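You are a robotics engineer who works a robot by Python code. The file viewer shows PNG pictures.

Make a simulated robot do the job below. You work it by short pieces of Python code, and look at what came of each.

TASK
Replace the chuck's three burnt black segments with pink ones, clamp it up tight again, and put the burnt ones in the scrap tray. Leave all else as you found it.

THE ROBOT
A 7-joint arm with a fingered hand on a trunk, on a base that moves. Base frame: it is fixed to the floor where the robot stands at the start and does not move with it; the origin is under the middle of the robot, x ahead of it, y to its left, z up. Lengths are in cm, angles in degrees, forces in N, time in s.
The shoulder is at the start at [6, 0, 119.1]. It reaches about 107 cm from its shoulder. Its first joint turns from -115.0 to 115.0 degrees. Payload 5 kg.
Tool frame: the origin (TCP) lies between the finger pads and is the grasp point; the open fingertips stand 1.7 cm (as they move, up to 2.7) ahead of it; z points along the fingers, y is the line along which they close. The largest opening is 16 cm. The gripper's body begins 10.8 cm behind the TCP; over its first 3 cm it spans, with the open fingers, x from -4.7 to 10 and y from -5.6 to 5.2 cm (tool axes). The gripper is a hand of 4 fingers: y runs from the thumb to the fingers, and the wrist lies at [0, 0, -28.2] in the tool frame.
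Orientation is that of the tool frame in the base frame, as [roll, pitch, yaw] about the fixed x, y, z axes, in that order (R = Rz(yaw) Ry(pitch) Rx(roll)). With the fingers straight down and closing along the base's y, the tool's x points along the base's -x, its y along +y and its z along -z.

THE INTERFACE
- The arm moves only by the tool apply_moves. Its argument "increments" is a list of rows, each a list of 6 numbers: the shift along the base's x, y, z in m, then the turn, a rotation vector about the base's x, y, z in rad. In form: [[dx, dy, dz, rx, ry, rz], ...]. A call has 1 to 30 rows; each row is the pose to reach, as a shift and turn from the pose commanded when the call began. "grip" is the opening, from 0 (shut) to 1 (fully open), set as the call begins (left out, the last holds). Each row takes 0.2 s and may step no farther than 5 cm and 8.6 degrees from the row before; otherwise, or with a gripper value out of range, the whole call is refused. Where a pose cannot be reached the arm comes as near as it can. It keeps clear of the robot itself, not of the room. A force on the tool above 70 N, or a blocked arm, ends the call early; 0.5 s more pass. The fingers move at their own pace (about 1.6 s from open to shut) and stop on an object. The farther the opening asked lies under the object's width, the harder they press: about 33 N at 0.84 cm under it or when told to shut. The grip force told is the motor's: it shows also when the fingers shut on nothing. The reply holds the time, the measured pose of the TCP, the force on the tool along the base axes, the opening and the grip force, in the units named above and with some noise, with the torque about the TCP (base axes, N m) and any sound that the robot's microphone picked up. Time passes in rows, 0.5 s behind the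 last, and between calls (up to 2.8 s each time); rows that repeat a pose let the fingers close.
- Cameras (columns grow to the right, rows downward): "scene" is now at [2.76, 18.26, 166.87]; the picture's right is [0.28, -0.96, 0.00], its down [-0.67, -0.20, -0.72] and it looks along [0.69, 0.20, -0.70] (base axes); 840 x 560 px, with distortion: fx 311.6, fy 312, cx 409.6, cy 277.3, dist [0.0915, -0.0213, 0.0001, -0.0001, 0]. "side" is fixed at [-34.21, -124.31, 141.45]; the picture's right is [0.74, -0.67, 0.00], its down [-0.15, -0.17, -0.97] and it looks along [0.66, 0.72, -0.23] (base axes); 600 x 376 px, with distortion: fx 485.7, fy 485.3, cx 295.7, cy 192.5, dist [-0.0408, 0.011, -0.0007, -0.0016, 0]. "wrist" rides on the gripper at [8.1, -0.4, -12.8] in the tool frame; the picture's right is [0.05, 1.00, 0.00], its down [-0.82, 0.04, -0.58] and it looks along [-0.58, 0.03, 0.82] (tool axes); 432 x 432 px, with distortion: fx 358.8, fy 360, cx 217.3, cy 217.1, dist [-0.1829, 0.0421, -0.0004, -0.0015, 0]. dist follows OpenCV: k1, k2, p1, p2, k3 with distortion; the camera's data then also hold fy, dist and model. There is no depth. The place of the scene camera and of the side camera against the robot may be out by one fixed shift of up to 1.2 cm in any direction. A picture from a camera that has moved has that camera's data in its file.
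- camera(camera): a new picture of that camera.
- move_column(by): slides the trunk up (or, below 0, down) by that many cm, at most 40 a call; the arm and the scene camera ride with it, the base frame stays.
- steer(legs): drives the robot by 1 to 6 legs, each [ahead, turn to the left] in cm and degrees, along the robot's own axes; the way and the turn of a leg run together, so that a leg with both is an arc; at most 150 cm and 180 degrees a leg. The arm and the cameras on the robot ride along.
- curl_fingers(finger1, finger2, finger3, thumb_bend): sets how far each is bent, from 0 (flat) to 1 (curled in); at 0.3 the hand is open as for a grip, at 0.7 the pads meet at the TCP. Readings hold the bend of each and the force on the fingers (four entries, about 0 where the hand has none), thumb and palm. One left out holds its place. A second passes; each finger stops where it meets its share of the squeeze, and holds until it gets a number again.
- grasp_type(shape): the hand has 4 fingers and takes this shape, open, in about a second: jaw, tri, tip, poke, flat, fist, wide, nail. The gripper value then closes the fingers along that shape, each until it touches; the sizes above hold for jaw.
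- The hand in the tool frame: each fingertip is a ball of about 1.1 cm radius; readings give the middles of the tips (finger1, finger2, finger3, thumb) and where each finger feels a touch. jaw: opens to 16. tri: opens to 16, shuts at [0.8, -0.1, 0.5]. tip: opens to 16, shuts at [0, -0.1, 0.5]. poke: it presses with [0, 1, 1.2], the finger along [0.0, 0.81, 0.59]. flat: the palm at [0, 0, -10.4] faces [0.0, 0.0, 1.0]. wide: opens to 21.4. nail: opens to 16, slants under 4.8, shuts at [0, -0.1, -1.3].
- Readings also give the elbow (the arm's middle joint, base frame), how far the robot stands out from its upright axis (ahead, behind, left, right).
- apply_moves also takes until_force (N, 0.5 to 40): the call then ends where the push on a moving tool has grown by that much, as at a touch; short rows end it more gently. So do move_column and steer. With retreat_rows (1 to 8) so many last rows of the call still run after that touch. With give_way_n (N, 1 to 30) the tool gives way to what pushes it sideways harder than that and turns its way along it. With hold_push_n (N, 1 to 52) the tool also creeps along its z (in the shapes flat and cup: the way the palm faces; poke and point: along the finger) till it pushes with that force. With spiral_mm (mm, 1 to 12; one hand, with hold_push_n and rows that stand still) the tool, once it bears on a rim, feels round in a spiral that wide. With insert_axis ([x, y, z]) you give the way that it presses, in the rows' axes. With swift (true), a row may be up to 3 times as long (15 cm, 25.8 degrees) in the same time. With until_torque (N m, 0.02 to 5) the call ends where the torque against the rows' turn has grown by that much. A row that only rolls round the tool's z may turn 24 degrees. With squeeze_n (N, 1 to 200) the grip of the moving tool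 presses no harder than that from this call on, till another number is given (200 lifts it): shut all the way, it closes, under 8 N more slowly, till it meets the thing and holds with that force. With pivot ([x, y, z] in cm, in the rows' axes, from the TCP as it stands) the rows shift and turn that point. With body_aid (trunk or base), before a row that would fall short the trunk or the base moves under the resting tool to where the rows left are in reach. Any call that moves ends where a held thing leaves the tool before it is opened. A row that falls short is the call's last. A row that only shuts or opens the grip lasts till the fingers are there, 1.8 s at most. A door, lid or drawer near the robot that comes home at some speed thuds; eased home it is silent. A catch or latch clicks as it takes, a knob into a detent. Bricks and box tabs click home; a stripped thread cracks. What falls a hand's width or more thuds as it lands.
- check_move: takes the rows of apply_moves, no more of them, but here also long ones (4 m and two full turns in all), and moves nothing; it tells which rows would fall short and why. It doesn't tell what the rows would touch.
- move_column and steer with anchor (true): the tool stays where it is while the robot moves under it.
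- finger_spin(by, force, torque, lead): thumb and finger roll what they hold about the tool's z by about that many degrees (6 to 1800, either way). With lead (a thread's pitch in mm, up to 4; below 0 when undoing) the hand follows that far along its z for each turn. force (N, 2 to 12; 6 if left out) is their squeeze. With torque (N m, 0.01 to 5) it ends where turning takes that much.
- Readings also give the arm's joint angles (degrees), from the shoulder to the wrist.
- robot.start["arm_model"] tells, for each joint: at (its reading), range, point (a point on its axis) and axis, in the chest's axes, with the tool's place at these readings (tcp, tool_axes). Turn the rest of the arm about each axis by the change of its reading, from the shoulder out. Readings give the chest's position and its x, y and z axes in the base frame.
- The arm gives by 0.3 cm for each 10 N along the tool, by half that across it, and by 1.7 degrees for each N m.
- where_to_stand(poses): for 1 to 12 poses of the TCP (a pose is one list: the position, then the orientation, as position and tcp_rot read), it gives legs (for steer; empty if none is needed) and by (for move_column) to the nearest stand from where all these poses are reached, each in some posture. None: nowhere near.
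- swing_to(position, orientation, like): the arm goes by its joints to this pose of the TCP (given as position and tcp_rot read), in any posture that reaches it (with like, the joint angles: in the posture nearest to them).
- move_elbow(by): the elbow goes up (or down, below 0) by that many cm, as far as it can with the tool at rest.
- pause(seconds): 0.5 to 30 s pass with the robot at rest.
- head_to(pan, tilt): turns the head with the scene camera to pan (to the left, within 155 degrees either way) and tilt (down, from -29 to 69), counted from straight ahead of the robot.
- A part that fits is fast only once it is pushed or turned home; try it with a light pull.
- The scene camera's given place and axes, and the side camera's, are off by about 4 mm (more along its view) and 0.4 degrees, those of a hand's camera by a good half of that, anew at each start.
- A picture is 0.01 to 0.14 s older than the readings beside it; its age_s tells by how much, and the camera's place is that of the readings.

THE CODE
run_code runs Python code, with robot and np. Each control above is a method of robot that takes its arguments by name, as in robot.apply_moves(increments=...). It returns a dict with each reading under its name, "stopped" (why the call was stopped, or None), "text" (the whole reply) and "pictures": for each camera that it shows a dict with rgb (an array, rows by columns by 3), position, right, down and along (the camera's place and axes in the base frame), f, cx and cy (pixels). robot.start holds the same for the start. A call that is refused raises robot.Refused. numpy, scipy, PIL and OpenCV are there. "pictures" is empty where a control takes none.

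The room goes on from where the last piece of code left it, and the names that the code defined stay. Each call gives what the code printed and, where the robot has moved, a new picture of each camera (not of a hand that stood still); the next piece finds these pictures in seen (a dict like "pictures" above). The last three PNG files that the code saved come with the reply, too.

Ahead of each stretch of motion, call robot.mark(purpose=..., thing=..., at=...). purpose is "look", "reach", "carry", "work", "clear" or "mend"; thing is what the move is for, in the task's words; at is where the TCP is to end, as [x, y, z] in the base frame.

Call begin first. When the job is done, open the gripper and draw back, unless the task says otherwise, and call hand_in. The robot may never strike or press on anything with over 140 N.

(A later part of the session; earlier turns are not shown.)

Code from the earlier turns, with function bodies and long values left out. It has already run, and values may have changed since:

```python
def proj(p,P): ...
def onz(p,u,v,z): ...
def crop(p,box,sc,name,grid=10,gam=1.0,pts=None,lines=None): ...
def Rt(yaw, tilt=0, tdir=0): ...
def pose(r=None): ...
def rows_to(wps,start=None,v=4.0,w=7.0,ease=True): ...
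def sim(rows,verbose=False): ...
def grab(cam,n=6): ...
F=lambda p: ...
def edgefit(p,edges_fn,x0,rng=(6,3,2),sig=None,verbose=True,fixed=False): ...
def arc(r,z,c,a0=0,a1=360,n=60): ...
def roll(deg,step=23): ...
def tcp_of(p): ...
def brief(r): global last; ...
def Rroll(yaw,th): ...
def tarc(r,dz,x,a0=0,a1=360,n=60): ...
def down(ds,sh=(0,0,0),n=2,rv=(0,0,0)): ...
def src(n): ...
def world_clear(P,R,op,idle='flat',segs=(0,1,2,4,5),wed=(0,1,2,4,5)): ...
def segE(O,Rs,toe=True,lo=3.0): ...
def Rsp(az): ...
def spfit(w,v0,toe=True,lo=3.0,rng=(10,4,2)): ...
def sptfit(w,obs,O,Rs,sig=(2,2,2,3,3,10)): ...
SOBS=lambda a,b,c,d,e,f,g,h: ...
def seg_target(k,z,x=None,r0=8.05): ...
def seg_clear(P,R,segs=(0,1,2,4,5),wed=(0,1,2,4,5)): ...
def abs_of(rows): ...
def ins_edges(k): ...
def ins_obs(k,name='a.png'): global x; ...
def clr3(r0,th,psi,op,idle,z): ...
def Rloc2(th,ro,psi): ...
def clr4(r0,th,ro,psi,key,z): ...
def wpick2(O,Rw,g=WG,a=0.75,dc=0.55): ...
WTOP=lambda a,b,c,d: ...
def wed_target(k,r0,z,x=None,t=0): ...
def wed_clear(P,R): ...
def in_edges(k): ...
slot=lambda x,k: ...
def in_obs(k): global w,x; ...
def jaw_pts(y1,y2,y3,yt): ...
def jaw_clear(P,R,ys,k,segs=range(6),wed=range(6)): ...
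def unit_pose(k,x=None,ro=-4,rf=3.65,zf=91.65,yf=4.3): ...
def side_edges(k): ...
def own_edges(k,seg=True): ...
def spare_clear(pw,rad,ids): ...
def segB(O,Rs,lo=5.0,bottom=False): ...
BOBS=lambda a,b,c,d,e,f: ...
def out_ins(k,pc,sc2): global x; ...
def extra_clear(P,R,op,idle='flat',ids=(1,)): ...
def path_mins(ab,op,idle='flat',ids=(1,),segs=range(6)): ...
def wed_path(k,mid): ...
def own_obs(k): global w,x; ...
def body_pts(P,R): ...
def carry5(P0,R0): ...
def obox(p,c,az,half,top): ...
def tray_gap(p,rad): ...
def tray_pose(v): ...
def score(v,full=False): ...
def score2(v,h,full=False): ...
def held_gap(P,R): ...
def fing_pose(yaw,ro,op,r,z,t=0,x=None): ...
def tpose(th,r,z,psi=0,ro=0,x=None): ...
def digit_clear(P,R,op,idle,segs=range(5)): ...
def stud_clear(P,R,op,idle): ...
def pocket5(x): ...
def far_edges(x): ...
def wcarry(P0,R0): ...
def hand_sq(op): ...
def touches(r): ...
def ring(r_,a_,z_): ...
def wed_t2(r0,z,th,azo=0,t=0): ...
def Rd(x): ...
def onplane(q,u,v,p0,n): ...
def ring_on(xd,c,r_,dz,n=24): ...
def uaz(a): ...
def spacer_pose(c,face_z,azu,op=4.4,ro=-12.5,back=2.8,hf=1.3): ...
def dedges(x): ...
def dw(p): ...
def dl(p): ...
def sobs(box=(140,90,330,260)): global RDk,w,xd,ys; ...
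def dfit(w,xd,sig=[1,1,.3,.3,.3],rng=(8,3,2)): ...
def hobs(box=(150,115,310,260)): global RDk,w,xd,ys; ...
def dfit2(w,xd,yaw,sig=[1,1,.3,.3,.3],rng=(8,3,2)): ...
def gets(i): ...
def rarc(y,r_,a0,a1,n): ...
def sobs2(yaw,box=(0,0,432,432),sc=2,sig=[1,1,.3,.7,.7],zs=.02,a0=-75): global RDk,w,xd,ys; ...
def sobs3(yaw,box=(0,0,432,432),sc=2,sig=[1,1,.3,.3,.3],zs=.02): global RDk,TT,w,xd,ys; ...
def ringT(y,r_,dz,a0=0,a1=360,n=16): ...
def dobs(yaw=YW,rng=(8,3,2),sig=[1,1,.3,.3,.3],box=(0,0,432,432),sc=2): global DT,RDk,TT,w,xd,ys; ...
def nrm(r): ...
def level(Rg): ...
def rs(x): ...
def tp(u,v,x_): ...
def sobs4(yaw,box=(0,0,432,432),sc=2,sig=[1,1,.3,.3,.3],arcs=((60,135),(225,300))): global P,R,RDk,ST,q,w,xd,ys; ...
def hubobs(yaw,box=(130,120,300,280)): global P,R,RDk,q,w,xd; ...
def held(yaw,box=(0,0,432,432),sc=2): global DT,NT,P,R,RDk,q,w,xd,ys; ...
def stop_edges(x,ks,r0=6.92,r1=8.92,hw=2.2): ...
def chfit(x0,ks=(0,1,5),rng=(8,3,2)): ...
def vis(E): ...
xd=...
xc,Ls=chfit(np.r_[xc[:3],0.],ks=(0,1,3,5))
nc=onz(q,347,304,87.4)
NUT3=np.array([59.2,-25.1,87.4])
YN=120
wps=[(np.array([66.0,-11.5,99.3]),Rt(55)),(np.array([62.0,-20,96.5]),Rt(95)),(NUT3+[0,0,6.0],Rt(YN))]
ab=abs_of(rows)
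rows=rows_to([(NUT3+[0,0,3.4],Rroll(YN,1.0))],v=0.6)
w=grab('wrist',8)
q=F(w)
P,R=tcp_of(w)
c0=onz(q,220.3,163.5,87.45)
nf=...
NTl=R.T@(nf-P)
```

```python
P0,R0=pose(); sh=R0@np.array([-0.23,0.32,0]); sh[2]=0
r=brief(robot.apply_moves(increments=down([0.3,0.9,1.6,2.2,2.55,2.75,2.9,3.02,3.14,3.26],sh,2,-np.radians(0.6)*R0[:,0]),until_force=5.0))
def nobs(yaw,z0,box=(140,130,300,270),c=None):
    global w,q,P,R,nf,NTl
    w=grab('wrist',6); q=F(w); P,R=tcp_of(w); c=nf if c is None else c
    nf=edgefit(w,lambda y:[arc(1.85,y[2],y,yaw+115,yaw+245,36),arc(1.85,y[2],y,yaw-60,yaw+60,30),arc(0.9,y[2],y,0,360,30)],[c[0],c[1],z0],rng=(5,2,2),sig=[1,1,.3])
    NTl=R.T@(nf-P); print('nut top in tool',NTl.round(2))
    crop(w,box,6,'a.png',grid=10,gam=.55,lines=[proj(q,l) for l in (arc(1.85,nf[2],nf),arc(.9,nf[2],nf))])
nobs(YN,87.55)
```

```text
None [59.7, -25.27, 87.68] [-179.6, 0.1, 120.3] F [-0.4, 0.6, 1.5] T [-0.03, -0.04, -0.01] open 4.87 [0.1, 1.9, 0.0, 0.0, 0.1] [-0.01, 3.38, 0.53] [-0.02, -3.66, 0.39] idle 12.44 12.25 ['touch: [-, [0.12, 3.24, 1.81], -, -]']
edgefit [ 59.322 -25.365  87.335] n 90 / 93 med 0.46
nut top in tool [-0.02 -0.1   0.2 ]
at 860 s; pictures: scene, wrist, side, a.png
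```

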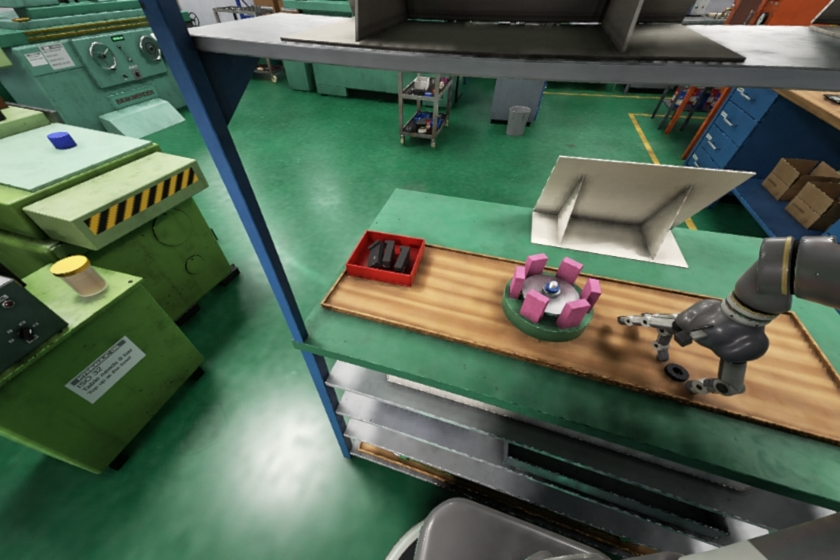

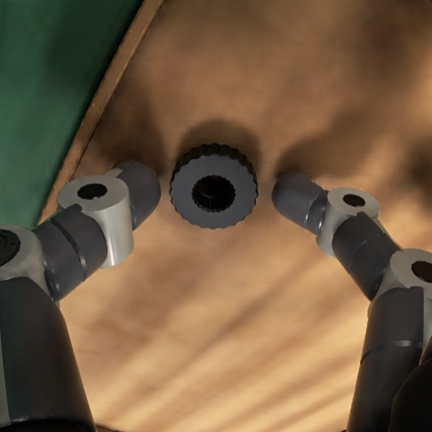

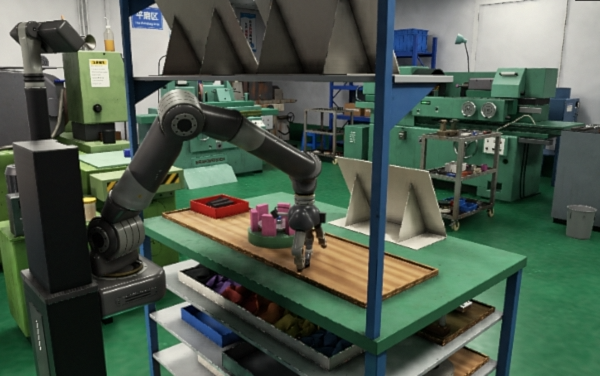

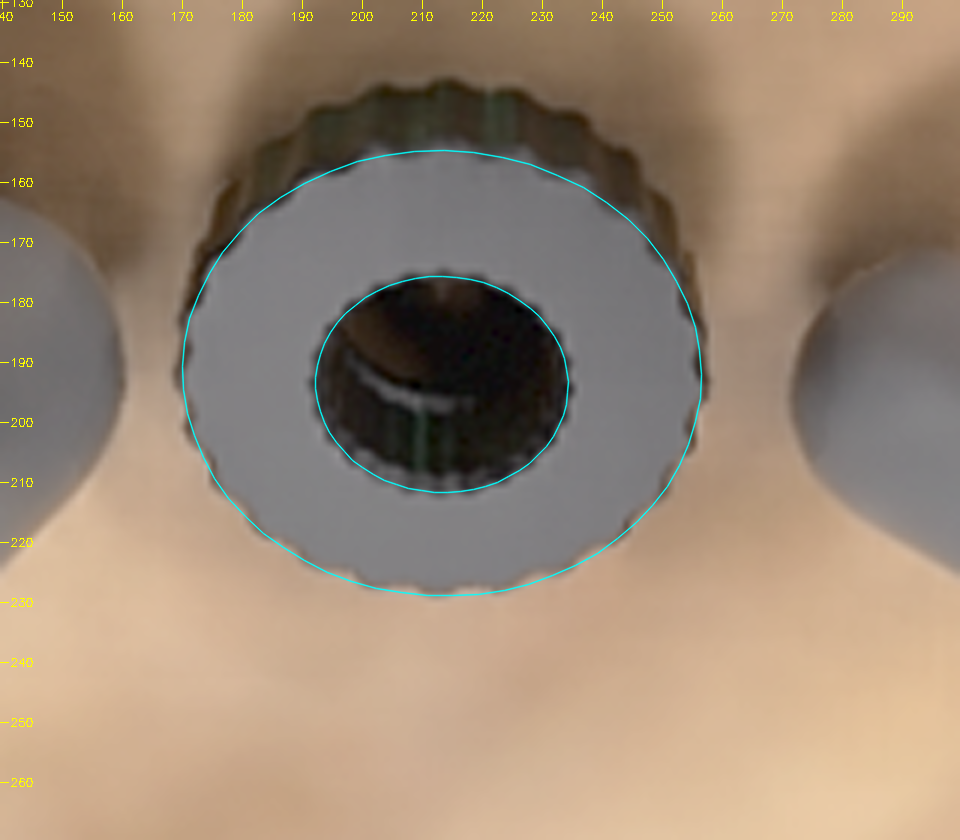

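```python
r=brief(robot.apply_moves(increments=down([-0.03]*5),grip=0.0,squeeze_n=12)); print(nrm(r))
robot.mark(purpose='carry',thing='clamp nut, onto the stud',at=[70.3,0.1,97.0])
if r['opening']>3.0:
    r=brief(robot.apply_moves(increments=down([-0.4,-1.0,-1.8,-2.5]))); print(nrm(r))
    nobs(YN,nf[2]+2.4)
```

```text
None [59.65, -25.3, 87.65] [-179.4, 0.2, 120.1] F [-0.51, -0.28, 1.71] T [-0.04, 0.05, 0.02] open 3.45 [0.0, 10.2, 0.0, 0.0, 11.8] [0.05, 2.47, 0.66] [0.0, -3.15, 0.38] idle 10.72 10.37 ['touch: [-, [-0.01, 1.79, 0.56], -, [0.09, -2.18, 0.6]]']
[array([-0.06, -0.68, -0.1 ]), array([0.09, 0.97, 0.22])]
None [59.61, -25.17, 90.08] [-179.5, 0.1, 120.1] F [0.3, 0.0, -0.4] T [0.02, -0.03, 0.01] open 3.37 [0.0, 10.2, 0.0, 0.1, 10.1] [0.0, 2.6, 0.62] [-0.06, -2.95, 0.4] idle 9.49 10.26 ['touch: [-, [0.04, 1.79, 0.63], -, [0.0, -1.93, 0.39]]']
[array([ 0.04, -0.81,  0.01]), array([ 0.06,  1.02, -0.01])]
edgefit [ 59.437 -25.242  89.799] n 88 / 93 med 0.47
nut top in tool [-0.05 -0.04  0.25]
at 864 s; pictures: scene, wrist, side, a.png
```

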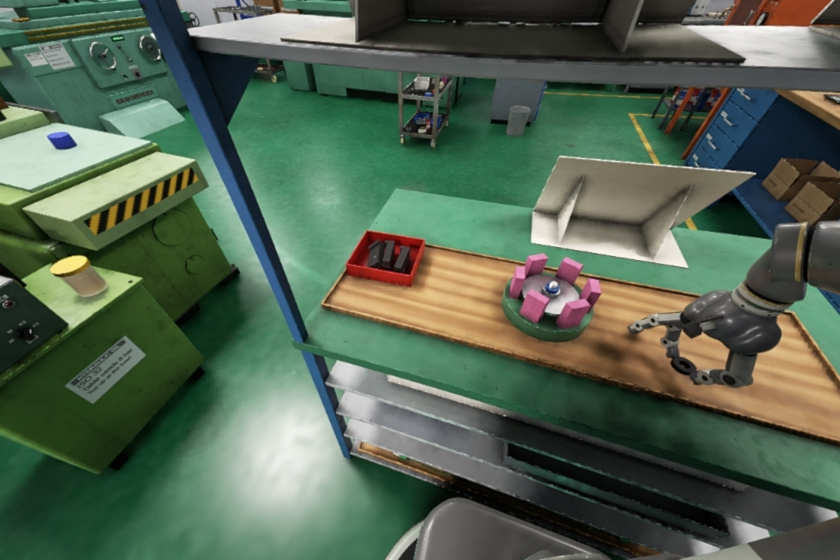

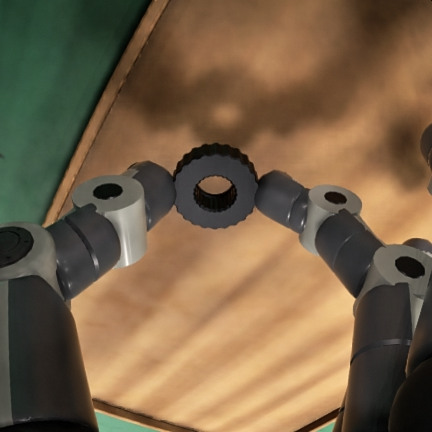

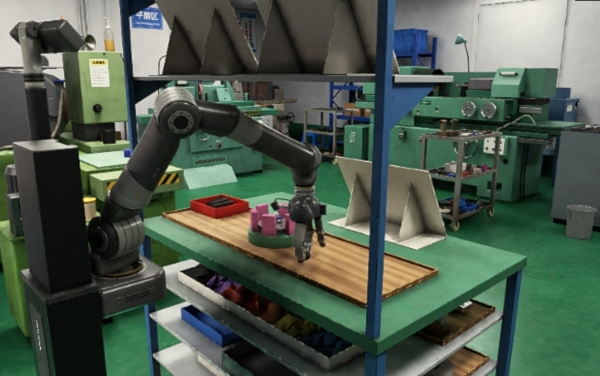

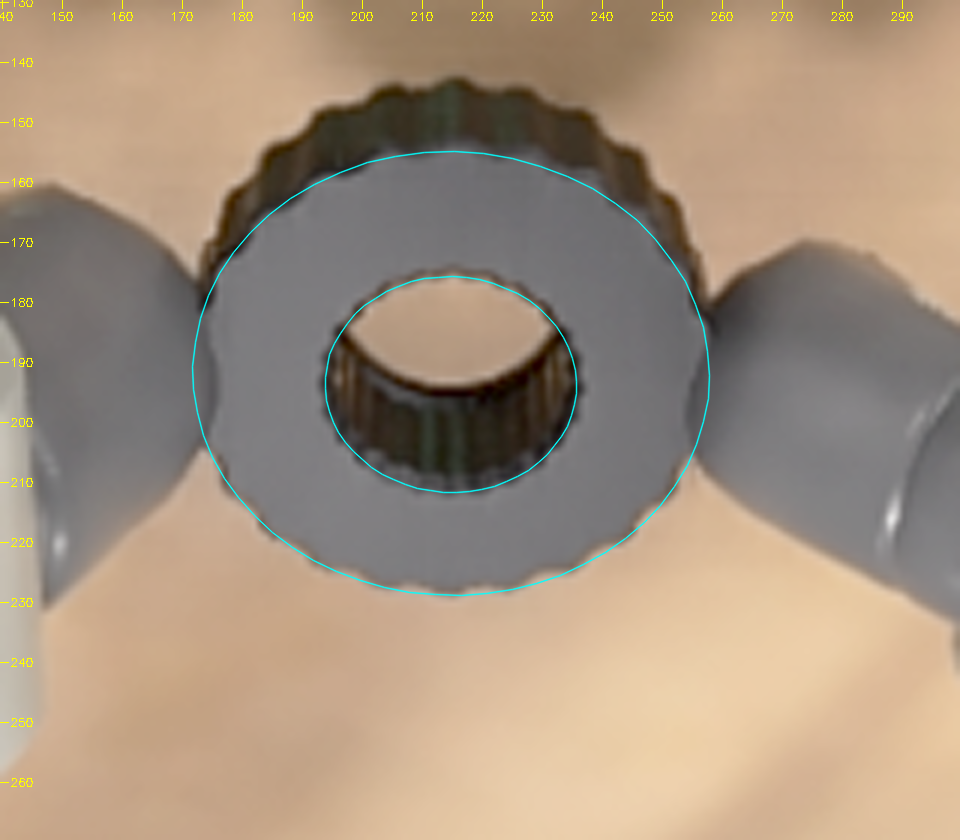

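```python
P0,R0=pose(); NUTt=np.array([-0.05,-0.04,0.25])
RN=lambda y:Rroll(y,0.5)
Pst=np.array([70.2,0.15,0])
wps=[(np.array([61.0,-22.0,96.5]),RN(135)),(np.array([63.5,-16.0,99.7]),RN(158)),(Pst+[-1,-2.2,99.7],RN(205)),(Pst+[0,0,98.6],RN(210.5))]
rows=rows_to(wps,v=2.4,w=8); sim(rows); ab=abs_of(rows)
cl=[float(world_clear(a[0],a[1],3.4,'sq',segs=range(6))['seg']) for a in ab]; print(cl)
cl2=[float(world_clear(a[0],a[1],3.4,'flat',segs=range(6))['seg']) for a in ab]; print(min(cl2))
print([(round(np.hypot(*(a[0]-Pst)[:2]),1),round(a[0][2]-1.85-96.95,1)) for a in ab])
```

```text
n 16 end q [  44.   36.   66.   86.  -62.   95. -124.] max err 0.0 min shelf gap 4.8
[7.45, 6.37, 5.03, 3.95, 2.46, 1.96, 0.83, 1.07, 1.07, 1.19, 1.19, 1.07, 1.07, 1.0, 0.3, 0.14]
0.93
[(np.float64(27.1), np.float64(-8.0)), (np.float64(26.3), np.float64(-6.5)), (np.float64(25.2), np.float64(-4.5)), (np.float64(24.1), np.float64(-2.5)), (np.float64(22.2), np.float64(-1.4)), (np.float64(20.1), np.float64(-0.4)), (np.float64(18.1), np.float64(0.6)), (np.float64(15.9), np.float64(0.9)), (np.float64(13.6), np.float64(0.9)), (np.float64(11.3), np.float64(0.9)), (np.float64(9.1), np.float64(0.9)), (np.float64(6.8), np.float64(0.9)), (np.float64(4.5), np.float64(0.9)), (np.float64(2.3), np.float64(0.8)), (np.float64(0.7), np.float64(0.1)), (np.float64(0.0), np.float64(-0.2))]
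at 864 s; pictures: none, as the robot has not moved
```

```python
wps[-1]=(Pst+[0,0,99.3],RN(210.5)); wps[1]=(np.array([63.2,-16.7,99.8]),RN(156))
rows=rows_to(wps,v=2.4,w=8); sim(rows)
r=brief(robot.apply_moves(increments=rows))
r=brief(robot.curl_fingers(finger1=0,finger3=0)); print(nrm(r),r['finger_force'],r['joint angles'])
def sobs5(yaw):
    global w,q,P,R,xd,nf,NTl,xc
    w=grab('wrist',6); q=F(w); P,R=tcp_of(w)
    nf=edgefit(w,lambda y:[arc(1.85,y[2],y,yaw+115,yaw+245,36),arc(1.85,y[2],y,yaw-60,yaw+60,30),arc(0.9,y[2],y,0,360,30)],P+R@NUTt,rng=(4,2,2),sig=[1,1,.05]); NTl=R.T@(nf-P)
    xd=edgefit(w,lambda x:[tarc(6.6,0,x,yaw+20,yaw+85,26),tarc(6.6,0,x,yaw+275,yaw+340,26),tarc(6.6,0,x,yaw+150,yaw+210,16),tarc(1.9,1.3,x,yaw-70,yaw+70,20)],np.r_[xd[:3],0,0],rng=(8,3,2),sig=[1,1,.3,.05,.05])
    print('nut in tool',NTl.round(2),'nut - disc',(nf-xd[:3]).round(2))
    crop(w,(60,0,380,300),3.3,'a.png',grid=20,gam=.65,lines=[proj(q,l) for l in (arc(1.85,nf[2],nf),tarc(6.6,0,xd),tarc(1.9,1.3,xd),tarc(1.49,2.1,xd),tarc(.72,3.53,xd))])
sobs5(210.5)
```

```text
n 16 end q [  44.   36.   66.   86.  -62.   96. -125.] max err 0.0 min shelf gap 4.7
None [70.26, 0.14, 99.11] [-179.4, 0.4, -149.6] F [-0.1, 0.6, -1.5] T [0.02, 0.02, 0.01] open 3.37 [0.0, 10.4, 0.0, 0.0, 10.2] [0.0, 2.6, 0.62] [-0.06, -2.95, 0.4] idle 9.49 10.26 ['touch: [-, [0.01, 1.75, 0.58], -, [0.08, -2.02, 0.37]]']
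None [70.23, 0.11, 99.16] [-179.5, 0.0, -149.6] F [0.13, 0.08, -1.09] T [-0.03, 0.01, 0.01] open 13.13 [0.1, 11.4, 0.1, 0.1, 11.4] [-0.06, 2.5, 0.63] [-0.06, -2.95, 0.4] idle 11.33 9.97 ['touch: [-, [0.01, 1.79, 0.61], -, [-0.06, -2.05, 0.38]]']
[array([ 0.07, -0.71, -0.02]), array([ 0.  ,  0.9 , -0.02])] 11.4 [43.1, 35.8, 65.8, 85.0, -62.4, 96.3, -125.5]
edgefit [70.329  0.101 98.93 ] n 73 / 93 med 0.53
edgefit [70.17   0.109 91.939 -0.003 -0.003] n 72 / 84 med 0.27
nut in tool [-0.06 -0.07  0.27] nut - disc [ 0.16 -0.01  6.99]
at 868 s; pictures: scene, wrist, side, a.png
```

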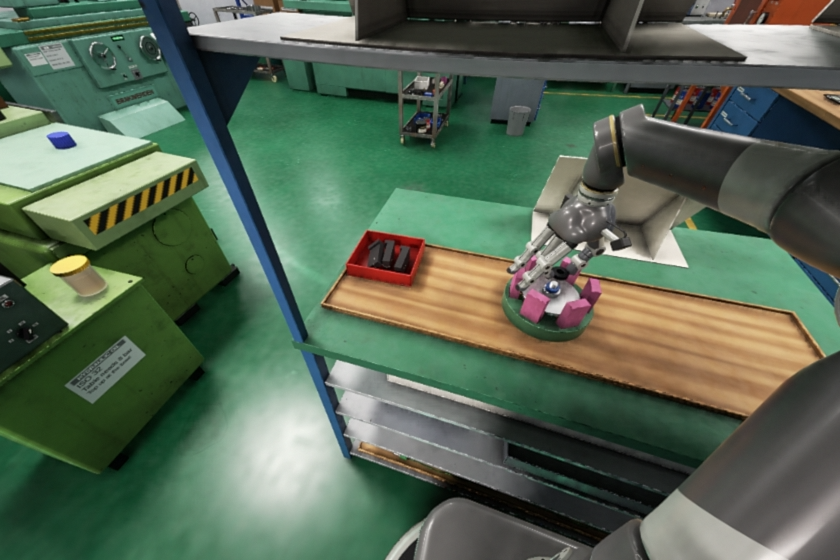

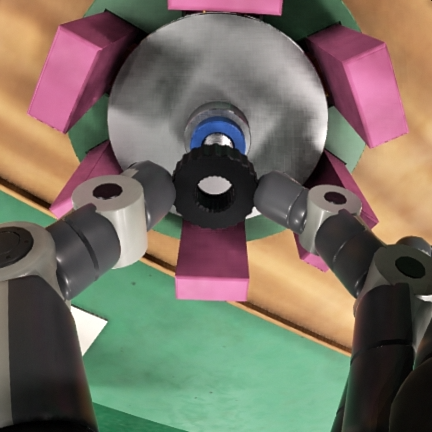

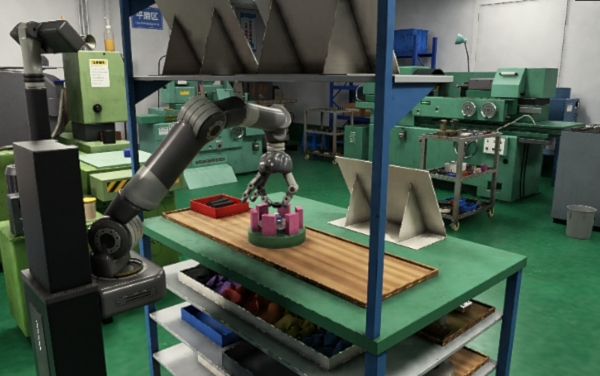

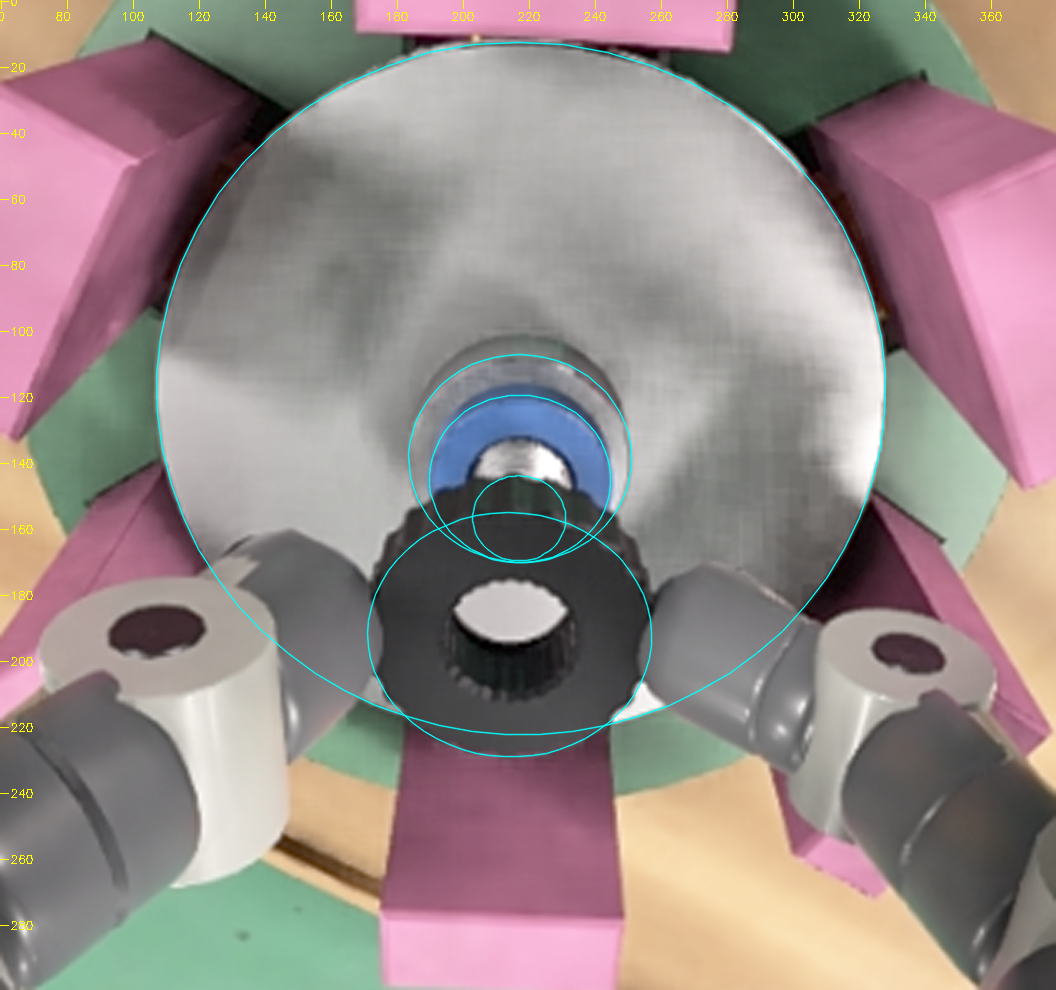

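```python
r=brief(robot.apply_moves(increments=down([0.25,0.7,1.2,1.55,1.75,1.9,2.02,2.14,2.26,2.38,2.5],(-0.15,0.02,0),2),until_force=3.0)); print(r['bend'],r['fingertips'])
sobs5(210.5)
```

```text
None [70.05, 0.05, 96.87] [-179.5, 0.0, -149.6] F [-0.2, -0.4, -1.3] T [0.02, -0.02, 0.0] open 13.32 [0.0, 10.9, 0.2, 0.0, 11.2] [-0.06, 2.5, 0.63] [-0.06, -2.95, 0.4] idle 11.44 9.97 ['touch: [-, [-0.07, 1.77, 0.6], -, [-0.06, -1.95, 0.38]]']
[0.11, 0.63, 0.2, 0.61] [[3.0, 11.44, -0.73], [-0.06, 2.5, 0.63], [-3.1, 9.97, 0.36], [-0.06, -2.95, 0.4]]
edgefit [70.189  0.272 96.417] n 65 / 93 med 0.46
edgefit [70.14   0.201 91.789 -0.008 -0.006] n 81 / 84 med 0.3
nut in tool [-0.1  -0.07  0.23] nut - disc [0.05 0.07 4.63]
at 871 s; pictures: scene, wrist, side, a.png
```

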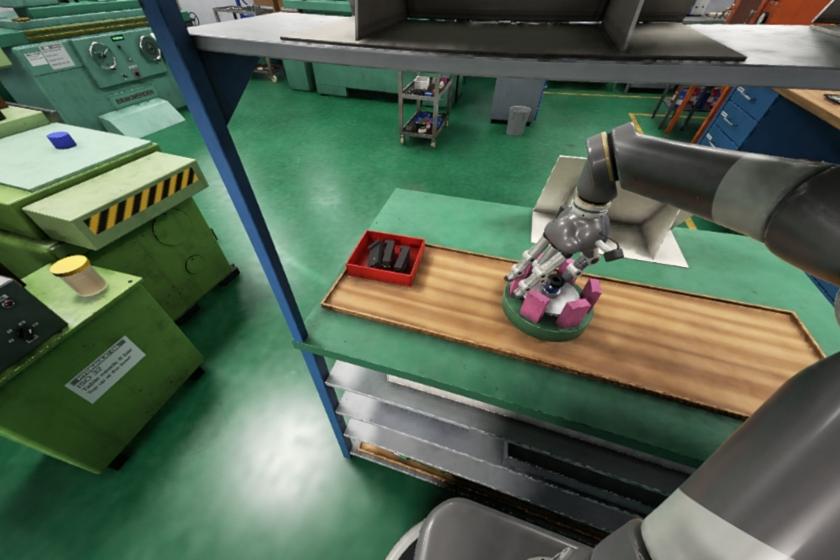

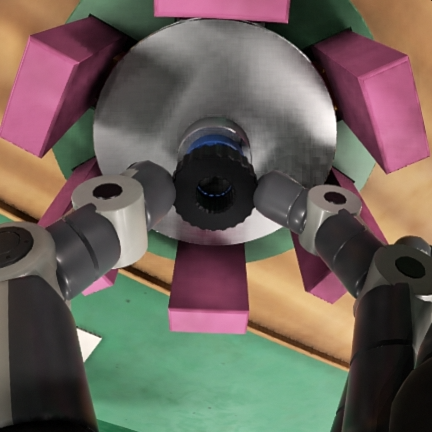

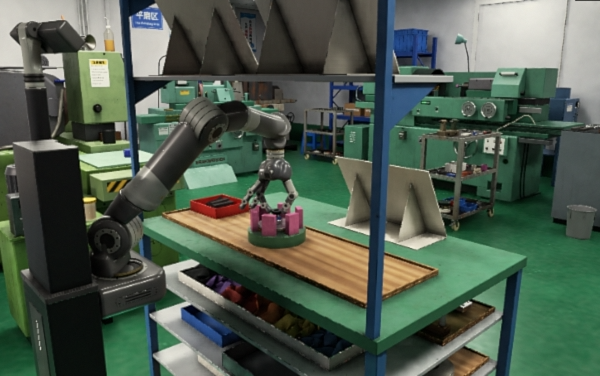

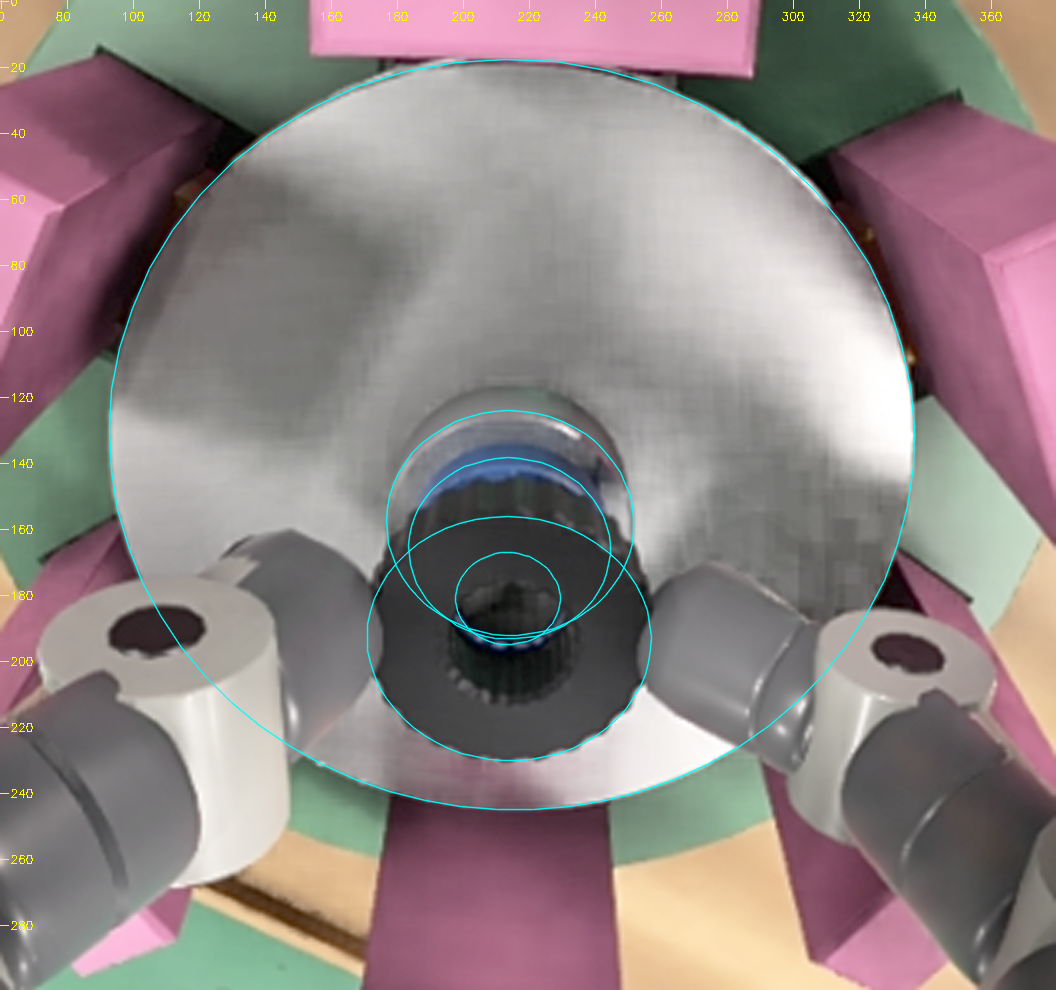

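```python
r=brief(robot.apply_moves(increments=down([0.08,0.16,0.24,0.32,0.4,0.48,0.56],(-0.02,-0.03,0),2),until_force=3.0)); print(r['bend'])
sobs5(210.5)
```

```text
stopped in row 2: the force on the tool changed by as much as was asked; the commanded pose now lies on the row's line, as far along as the tool got [70.06, 0.05, 96.82] [-179.6, -0.1, -149.6] F [3.7, 0.7, -2.4] T [0.05, -0.05, 0.01] open 13.37 [0.1, 10.3, 0.2, 0.0, 11.0] [-0.06, 2.5, 0.63] [-0.03, -3.11, 0.38] idle 11.44 9.97 ['touch: [-, [-0.07, 1.67, 0.61], -, [-0.05, -2.1, 0.36]]']
[0.11, 0.63, 0.2, 0.61]
edgefit [70.21   0.13  96.444] n 69 / 93 med 0.52
edgefit [70.128  0.01  91.936 -0.021  0.007] n 80 / 84 med 0.25
nut in tool [-0.11 -0.05  0.29] nut - disc [0.08 0.12 4.51]
at 872 s; pictures: scene, wrist, side, a.png
```

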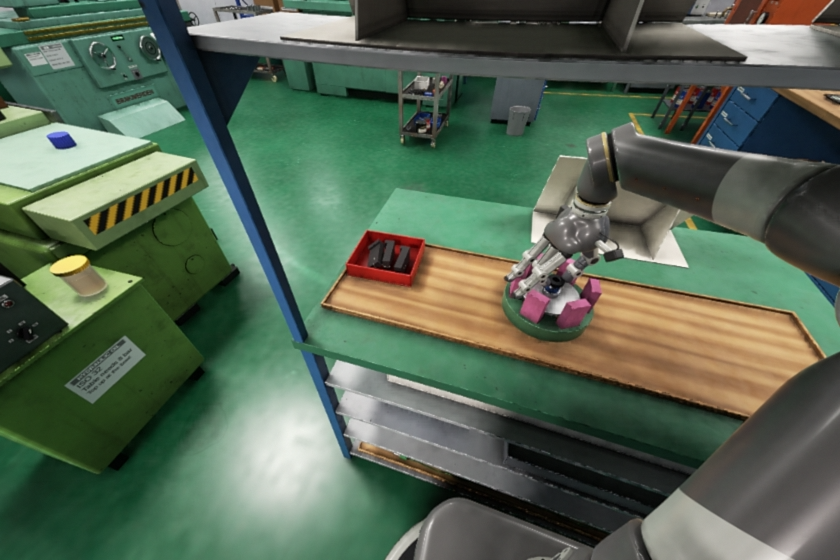

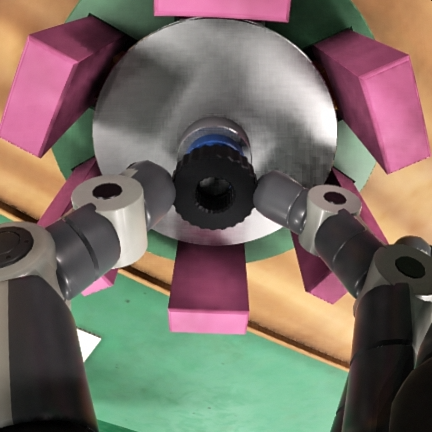

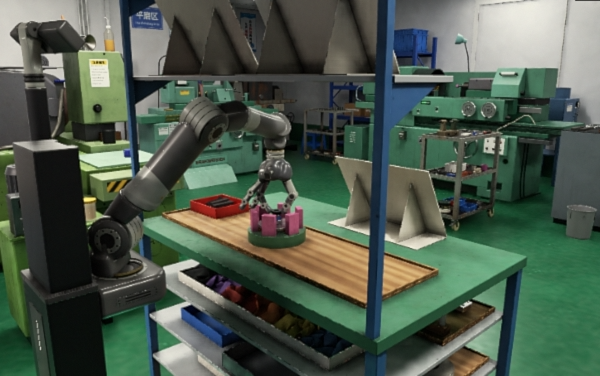

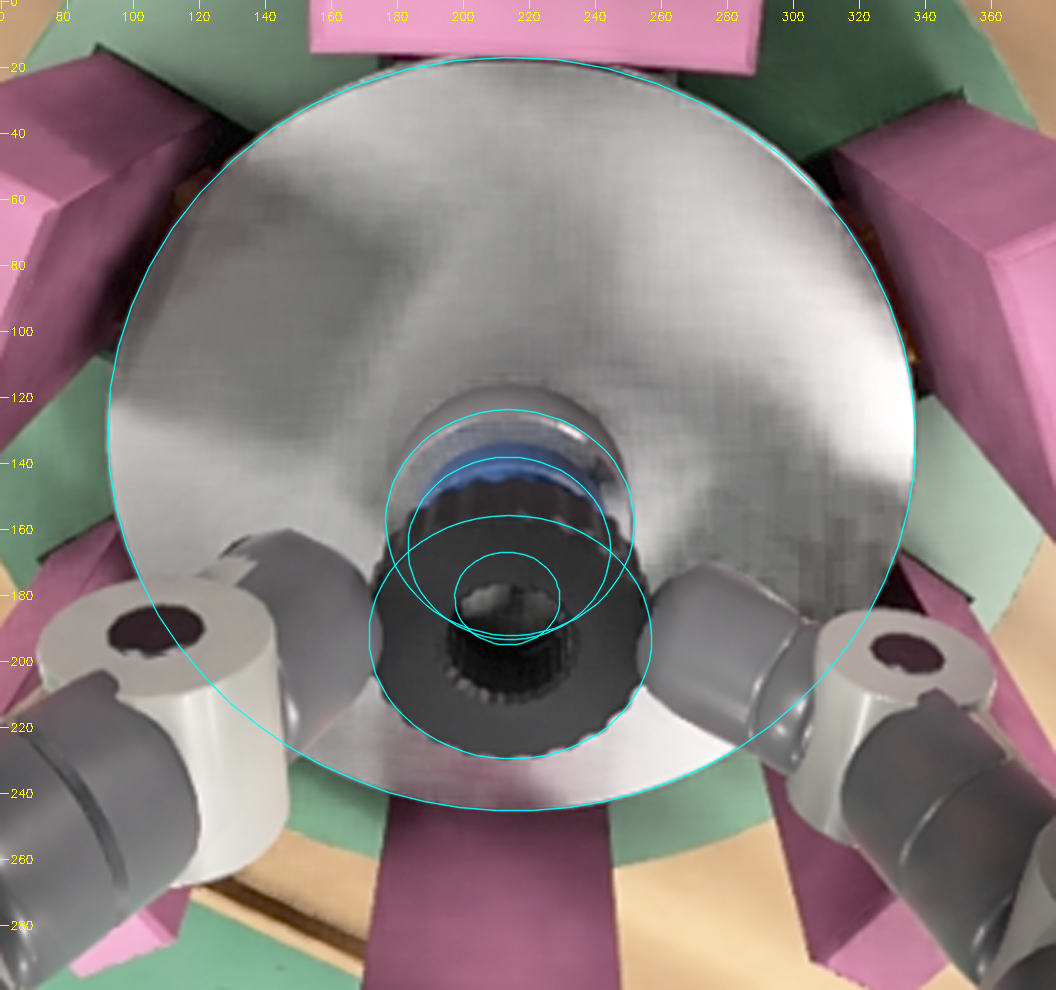

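```python
robot.mark(purpose='work',thing="the chuck's clamp nut (screw on)",at=[70.1,0.06,96.6])
P0,R0=pose(); n=30
rows=[[0.0005*min(1,i/2),0.0001*min(1,i/2),-(0.04*min(1,i/2)+0.14*i/n)/100,0,0,float(-np.radians(252)*i/n)] for i in range(1,n+1)]
sim(rows)
r=brief(robot.apply_moves(increments=rows,pivot=[float(a) for a in R0@[-0.07,-0.06,0.5]],until_torque=0.2)); print(r['bend'],r['joint angles'])
YC=r['tcp_rot'][2]; sobs5(YC)
```

```text
n 30 end q [ 20.  24.  26.  88. -34.  83. 116.] max err 0.0 min shelf gap 4.4
None [70.26, 0.12, 96.65] [-179.8, 0.0, -41.5] F [-1.3, -1.9, 1.0] T [-0.07, 0.06, 0.06] open 14.53 [0.0, 11.3, 1.5, 0.0, 11.1] [-0.01, 2.69, 0.62] [0.03, -2.98, 0.43] idle 12.58 9.72 ['touch: [-, [-0.01, 1.73, 0.62], [-2.84, 8.09, -0.18], [-0.04, -1.99, 0.46]]']
[0.0, 0.63, 0.23, 0.61] [18.9, 24.0, 25.1, 87.8, -34.3, 83.4, 115.2]
edgefit [70.147  0.216 96.56 ] n 74 / 93 med 0.5
edgefit [70.169  0.185 92.06  -0.032  0.005] n 75 / 84 med 0.42
nut in tool [ 0.01 -0.01  0.11] nut - disc [-0.02  0.03  4.5 ]
at 878 s; pictures: scene, wrist, side, a.png
```

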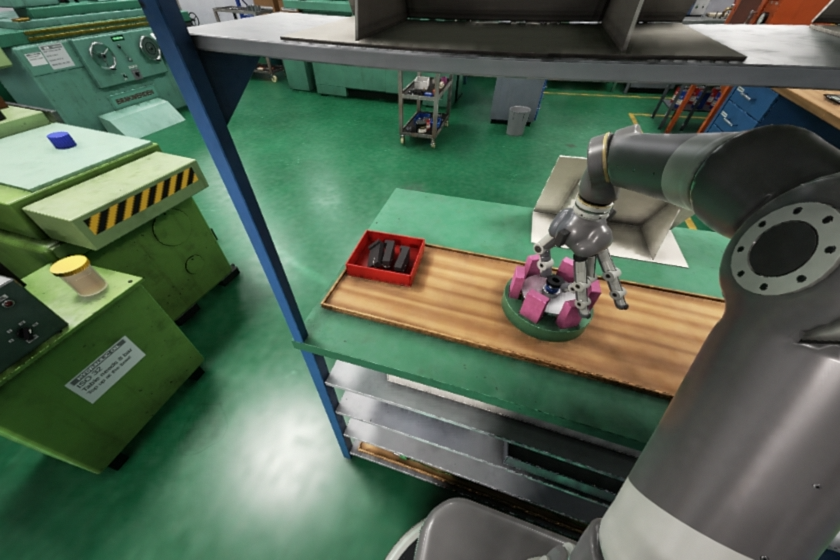

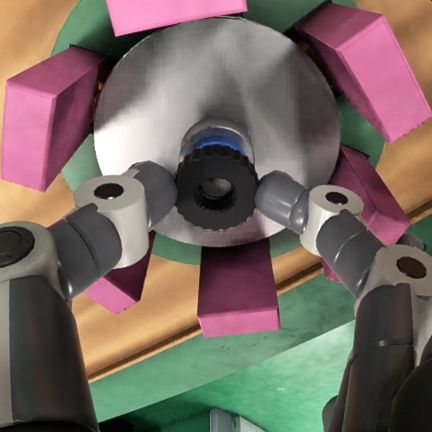

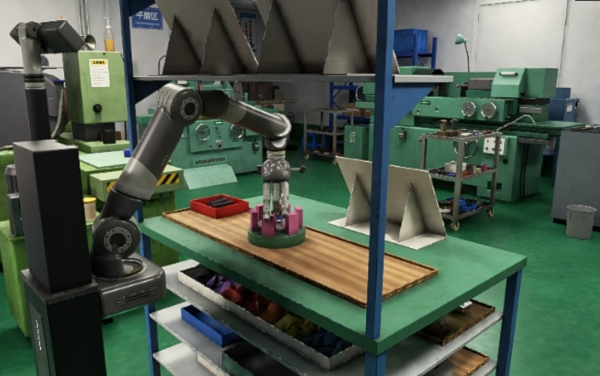

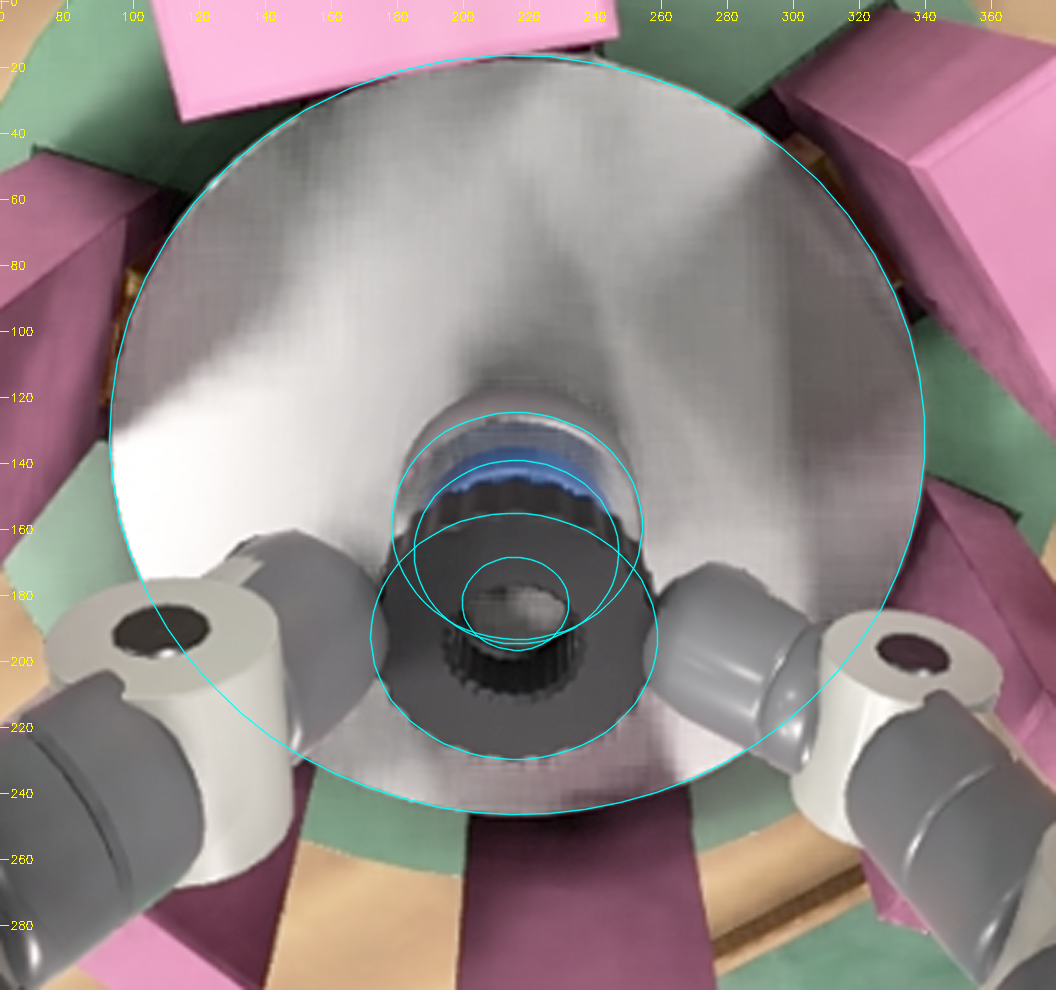

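```python
def rollrows(deg,dz=0.,pre=0,step=23,sh=(0,0)):
    rr=roll(deg,step); s=[sh[0]/100,sh[1]/100,dz/100]
    return [s+[0,0,0]]*pre+[s+a[3:] for a in rr]
robot.mark(purpose='work',thing="the chuck's clamp nut (new grip for the next stroke)",at=[70.22,0.1,96.3])
rows=[[0,0,0,0,0,0],[0,0,-.0015,0,0,0]]+rollrows(280,-0.35,1,sh=(-0.02,-0.02))
r=brief(robot.apply_moves(increments=rows,grip=0.3,squeeze_n=200)); print(r['joint angles'],r['bend'])
YC=r['tcp_rot'][2]; NUTt=np.array([0,0,-0.2]); sobs5(YC)
```

```text
None [70.17, -0.02, 96.29] [-179.3, 0.1, -121.3] F [0.2, 0.0, 0.4] T [0.02, 0.01, -0.01] open 4.87 [0.0, 0.0, 0.0, 0.0, 0.0] [-0.04, 3.52, 0.58] [-0.01, -3.63, 0.4] idle 12.46 12.54 []
[45.3, 38.9, 68.7, 88.5, -65.0, 92.6, -149.3] [0.01, 0.58, 0.02, 0.58]
edgefit [70.172  0.39  96.122] n 88 / 93 med 0.46
edgefit [70.097  0.215 91.874 -0.397  0.021] n 80 / 84 med 0.29
nut in tool [-0.28  0.17 -0.04] nut - disc [0.07 0.17 4.25]
at 883 s; pictures: scene, wrist, side, a.png
```

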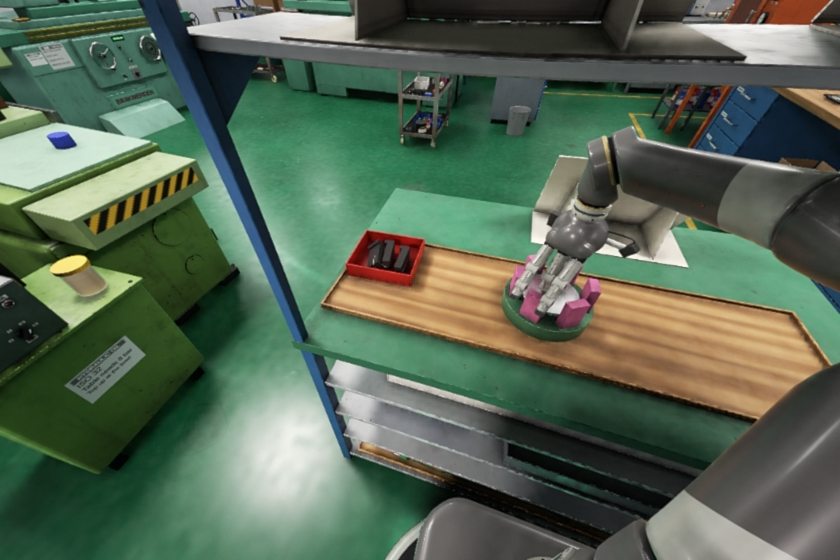

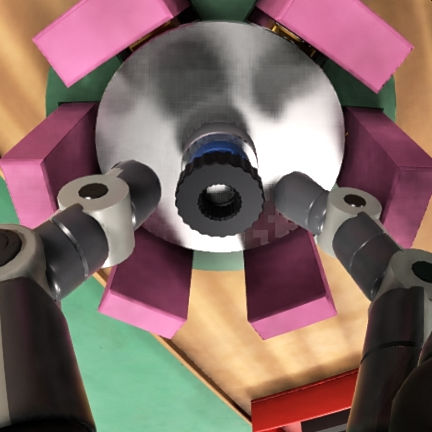

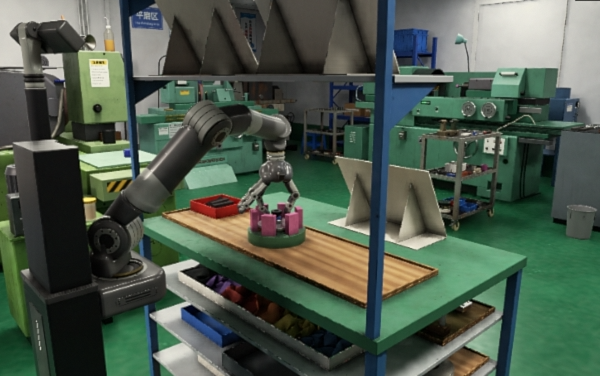

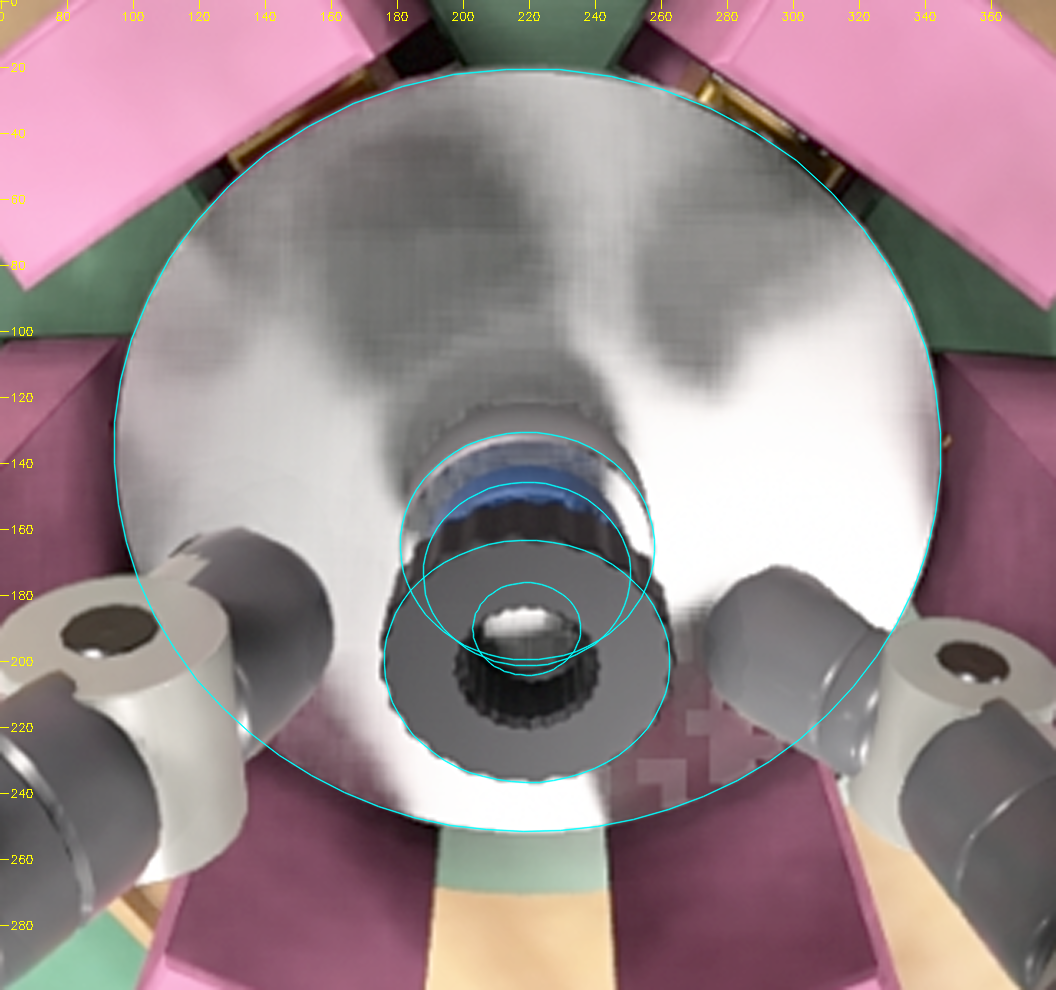

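```python
def stroke(deg=252,sh=(0,0),tq=0.2,n=30,lead=0.2):
    rows=[[sh[0]*i/n/100,sh[1]*i/n/100,-lead*deg/360*i/n/100,0,0,float(-np.radians(deg)*i/n)] for i in range(1,n+1)]
    return brief(robot.apply_moves(increments=rows,until_torque=tq))
r=brief(robot.apply_moves(increments=down([0.05,0.1],(-0.03,0.21,0),2)))
robot.mark(purpose='work',thing="the chuck's clamp nut (screw on)",at=[70.2,0.0,96.05])
r=brief(robot.curl_fingers(finger1=0,finger2=0.7,finger3=0,thumb_bend=0.7)); print(r['bend'],nrm(r),r['finger_force'])
if min(r['finger forces'][1],r['finger forces'][4])>3 and np.hypot(*r.get('mean force',r['ft_force'])[:2])<9:
    r=stroke(sh=(0.03,-0.19)); print(r['joint angles'],r['bend'],nrm(r))
    YC=r['tcp_rot'][2]; sobs5(YC)
```

```text
None [70.11, 0.27, 96.14] [-179.2, 0.1, -121.8] F [-0.4, 0.1, -0.5] T [0.01, -0.01, 0.02] open 4.87 [0.0, 0.0, 0.1, 0.0, 0.1] [-0.04, 3.52, 0.58] [-0.01, -3.63, 0.4] idle 12.46 12.54 []
None [70.88, -0.15, 96.11] [-178.9, 0.2, -121.8] F [6.78, -2.98, 3.38] T [0.04, -0.01, -0.01] open 13.78 [0.1, 10.3, 0.1, 0.0, 27.5] [0.12, 3.31, 1.08] [-0.06, -2.05, 0.7] idle 12.58 12.62 ['touch: [-, [0.06, 2.63, 1.0], -, [-0.03, -1.24, 0.74]]']
[0.0, 0.57, 0.0, 0.68] [array([-0.06, -0.68, -0.08]), array([0.03, 0.81, 0.04])] 18.7
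None [70.25, 0.97, 96.02] [-178.8, -0.1, -13.0] F [5.2, 15.6, 0.0] T [0.07, -0.03, 0.06] open 13.54 [0.0, 10.2, 0.1, 0.1, 27.0] [0.06, 3.47, 1.13] [-0.01, -1.9, 0.63] idle 12.58 12.62 ['touch: [-, [-0.05, 2.8, 0.9], -, [-0.03, -1.03, 0.58]]']
[22.4, 25.2, 30.5, 88.2, -35.8, 82.5, 89.2] [0.0, 0.56, 0.0, 0.69] [array([-0.11, -0.67, -0.23]), array([-0.02,  0.87, -0.05])]
edgefit [70.246  1.118 96.124] n 18 / 93 med 0.39
edgefit [70.058  0.253 91.944 -0.014 -0.912] n 80 / 84 med 0.22
nut in tool [ 0.11  0.1  -0.19] nut - disc [0.19 0.86 4.18]
at 891 s; pictures: scene, wrist, side, a.png
```

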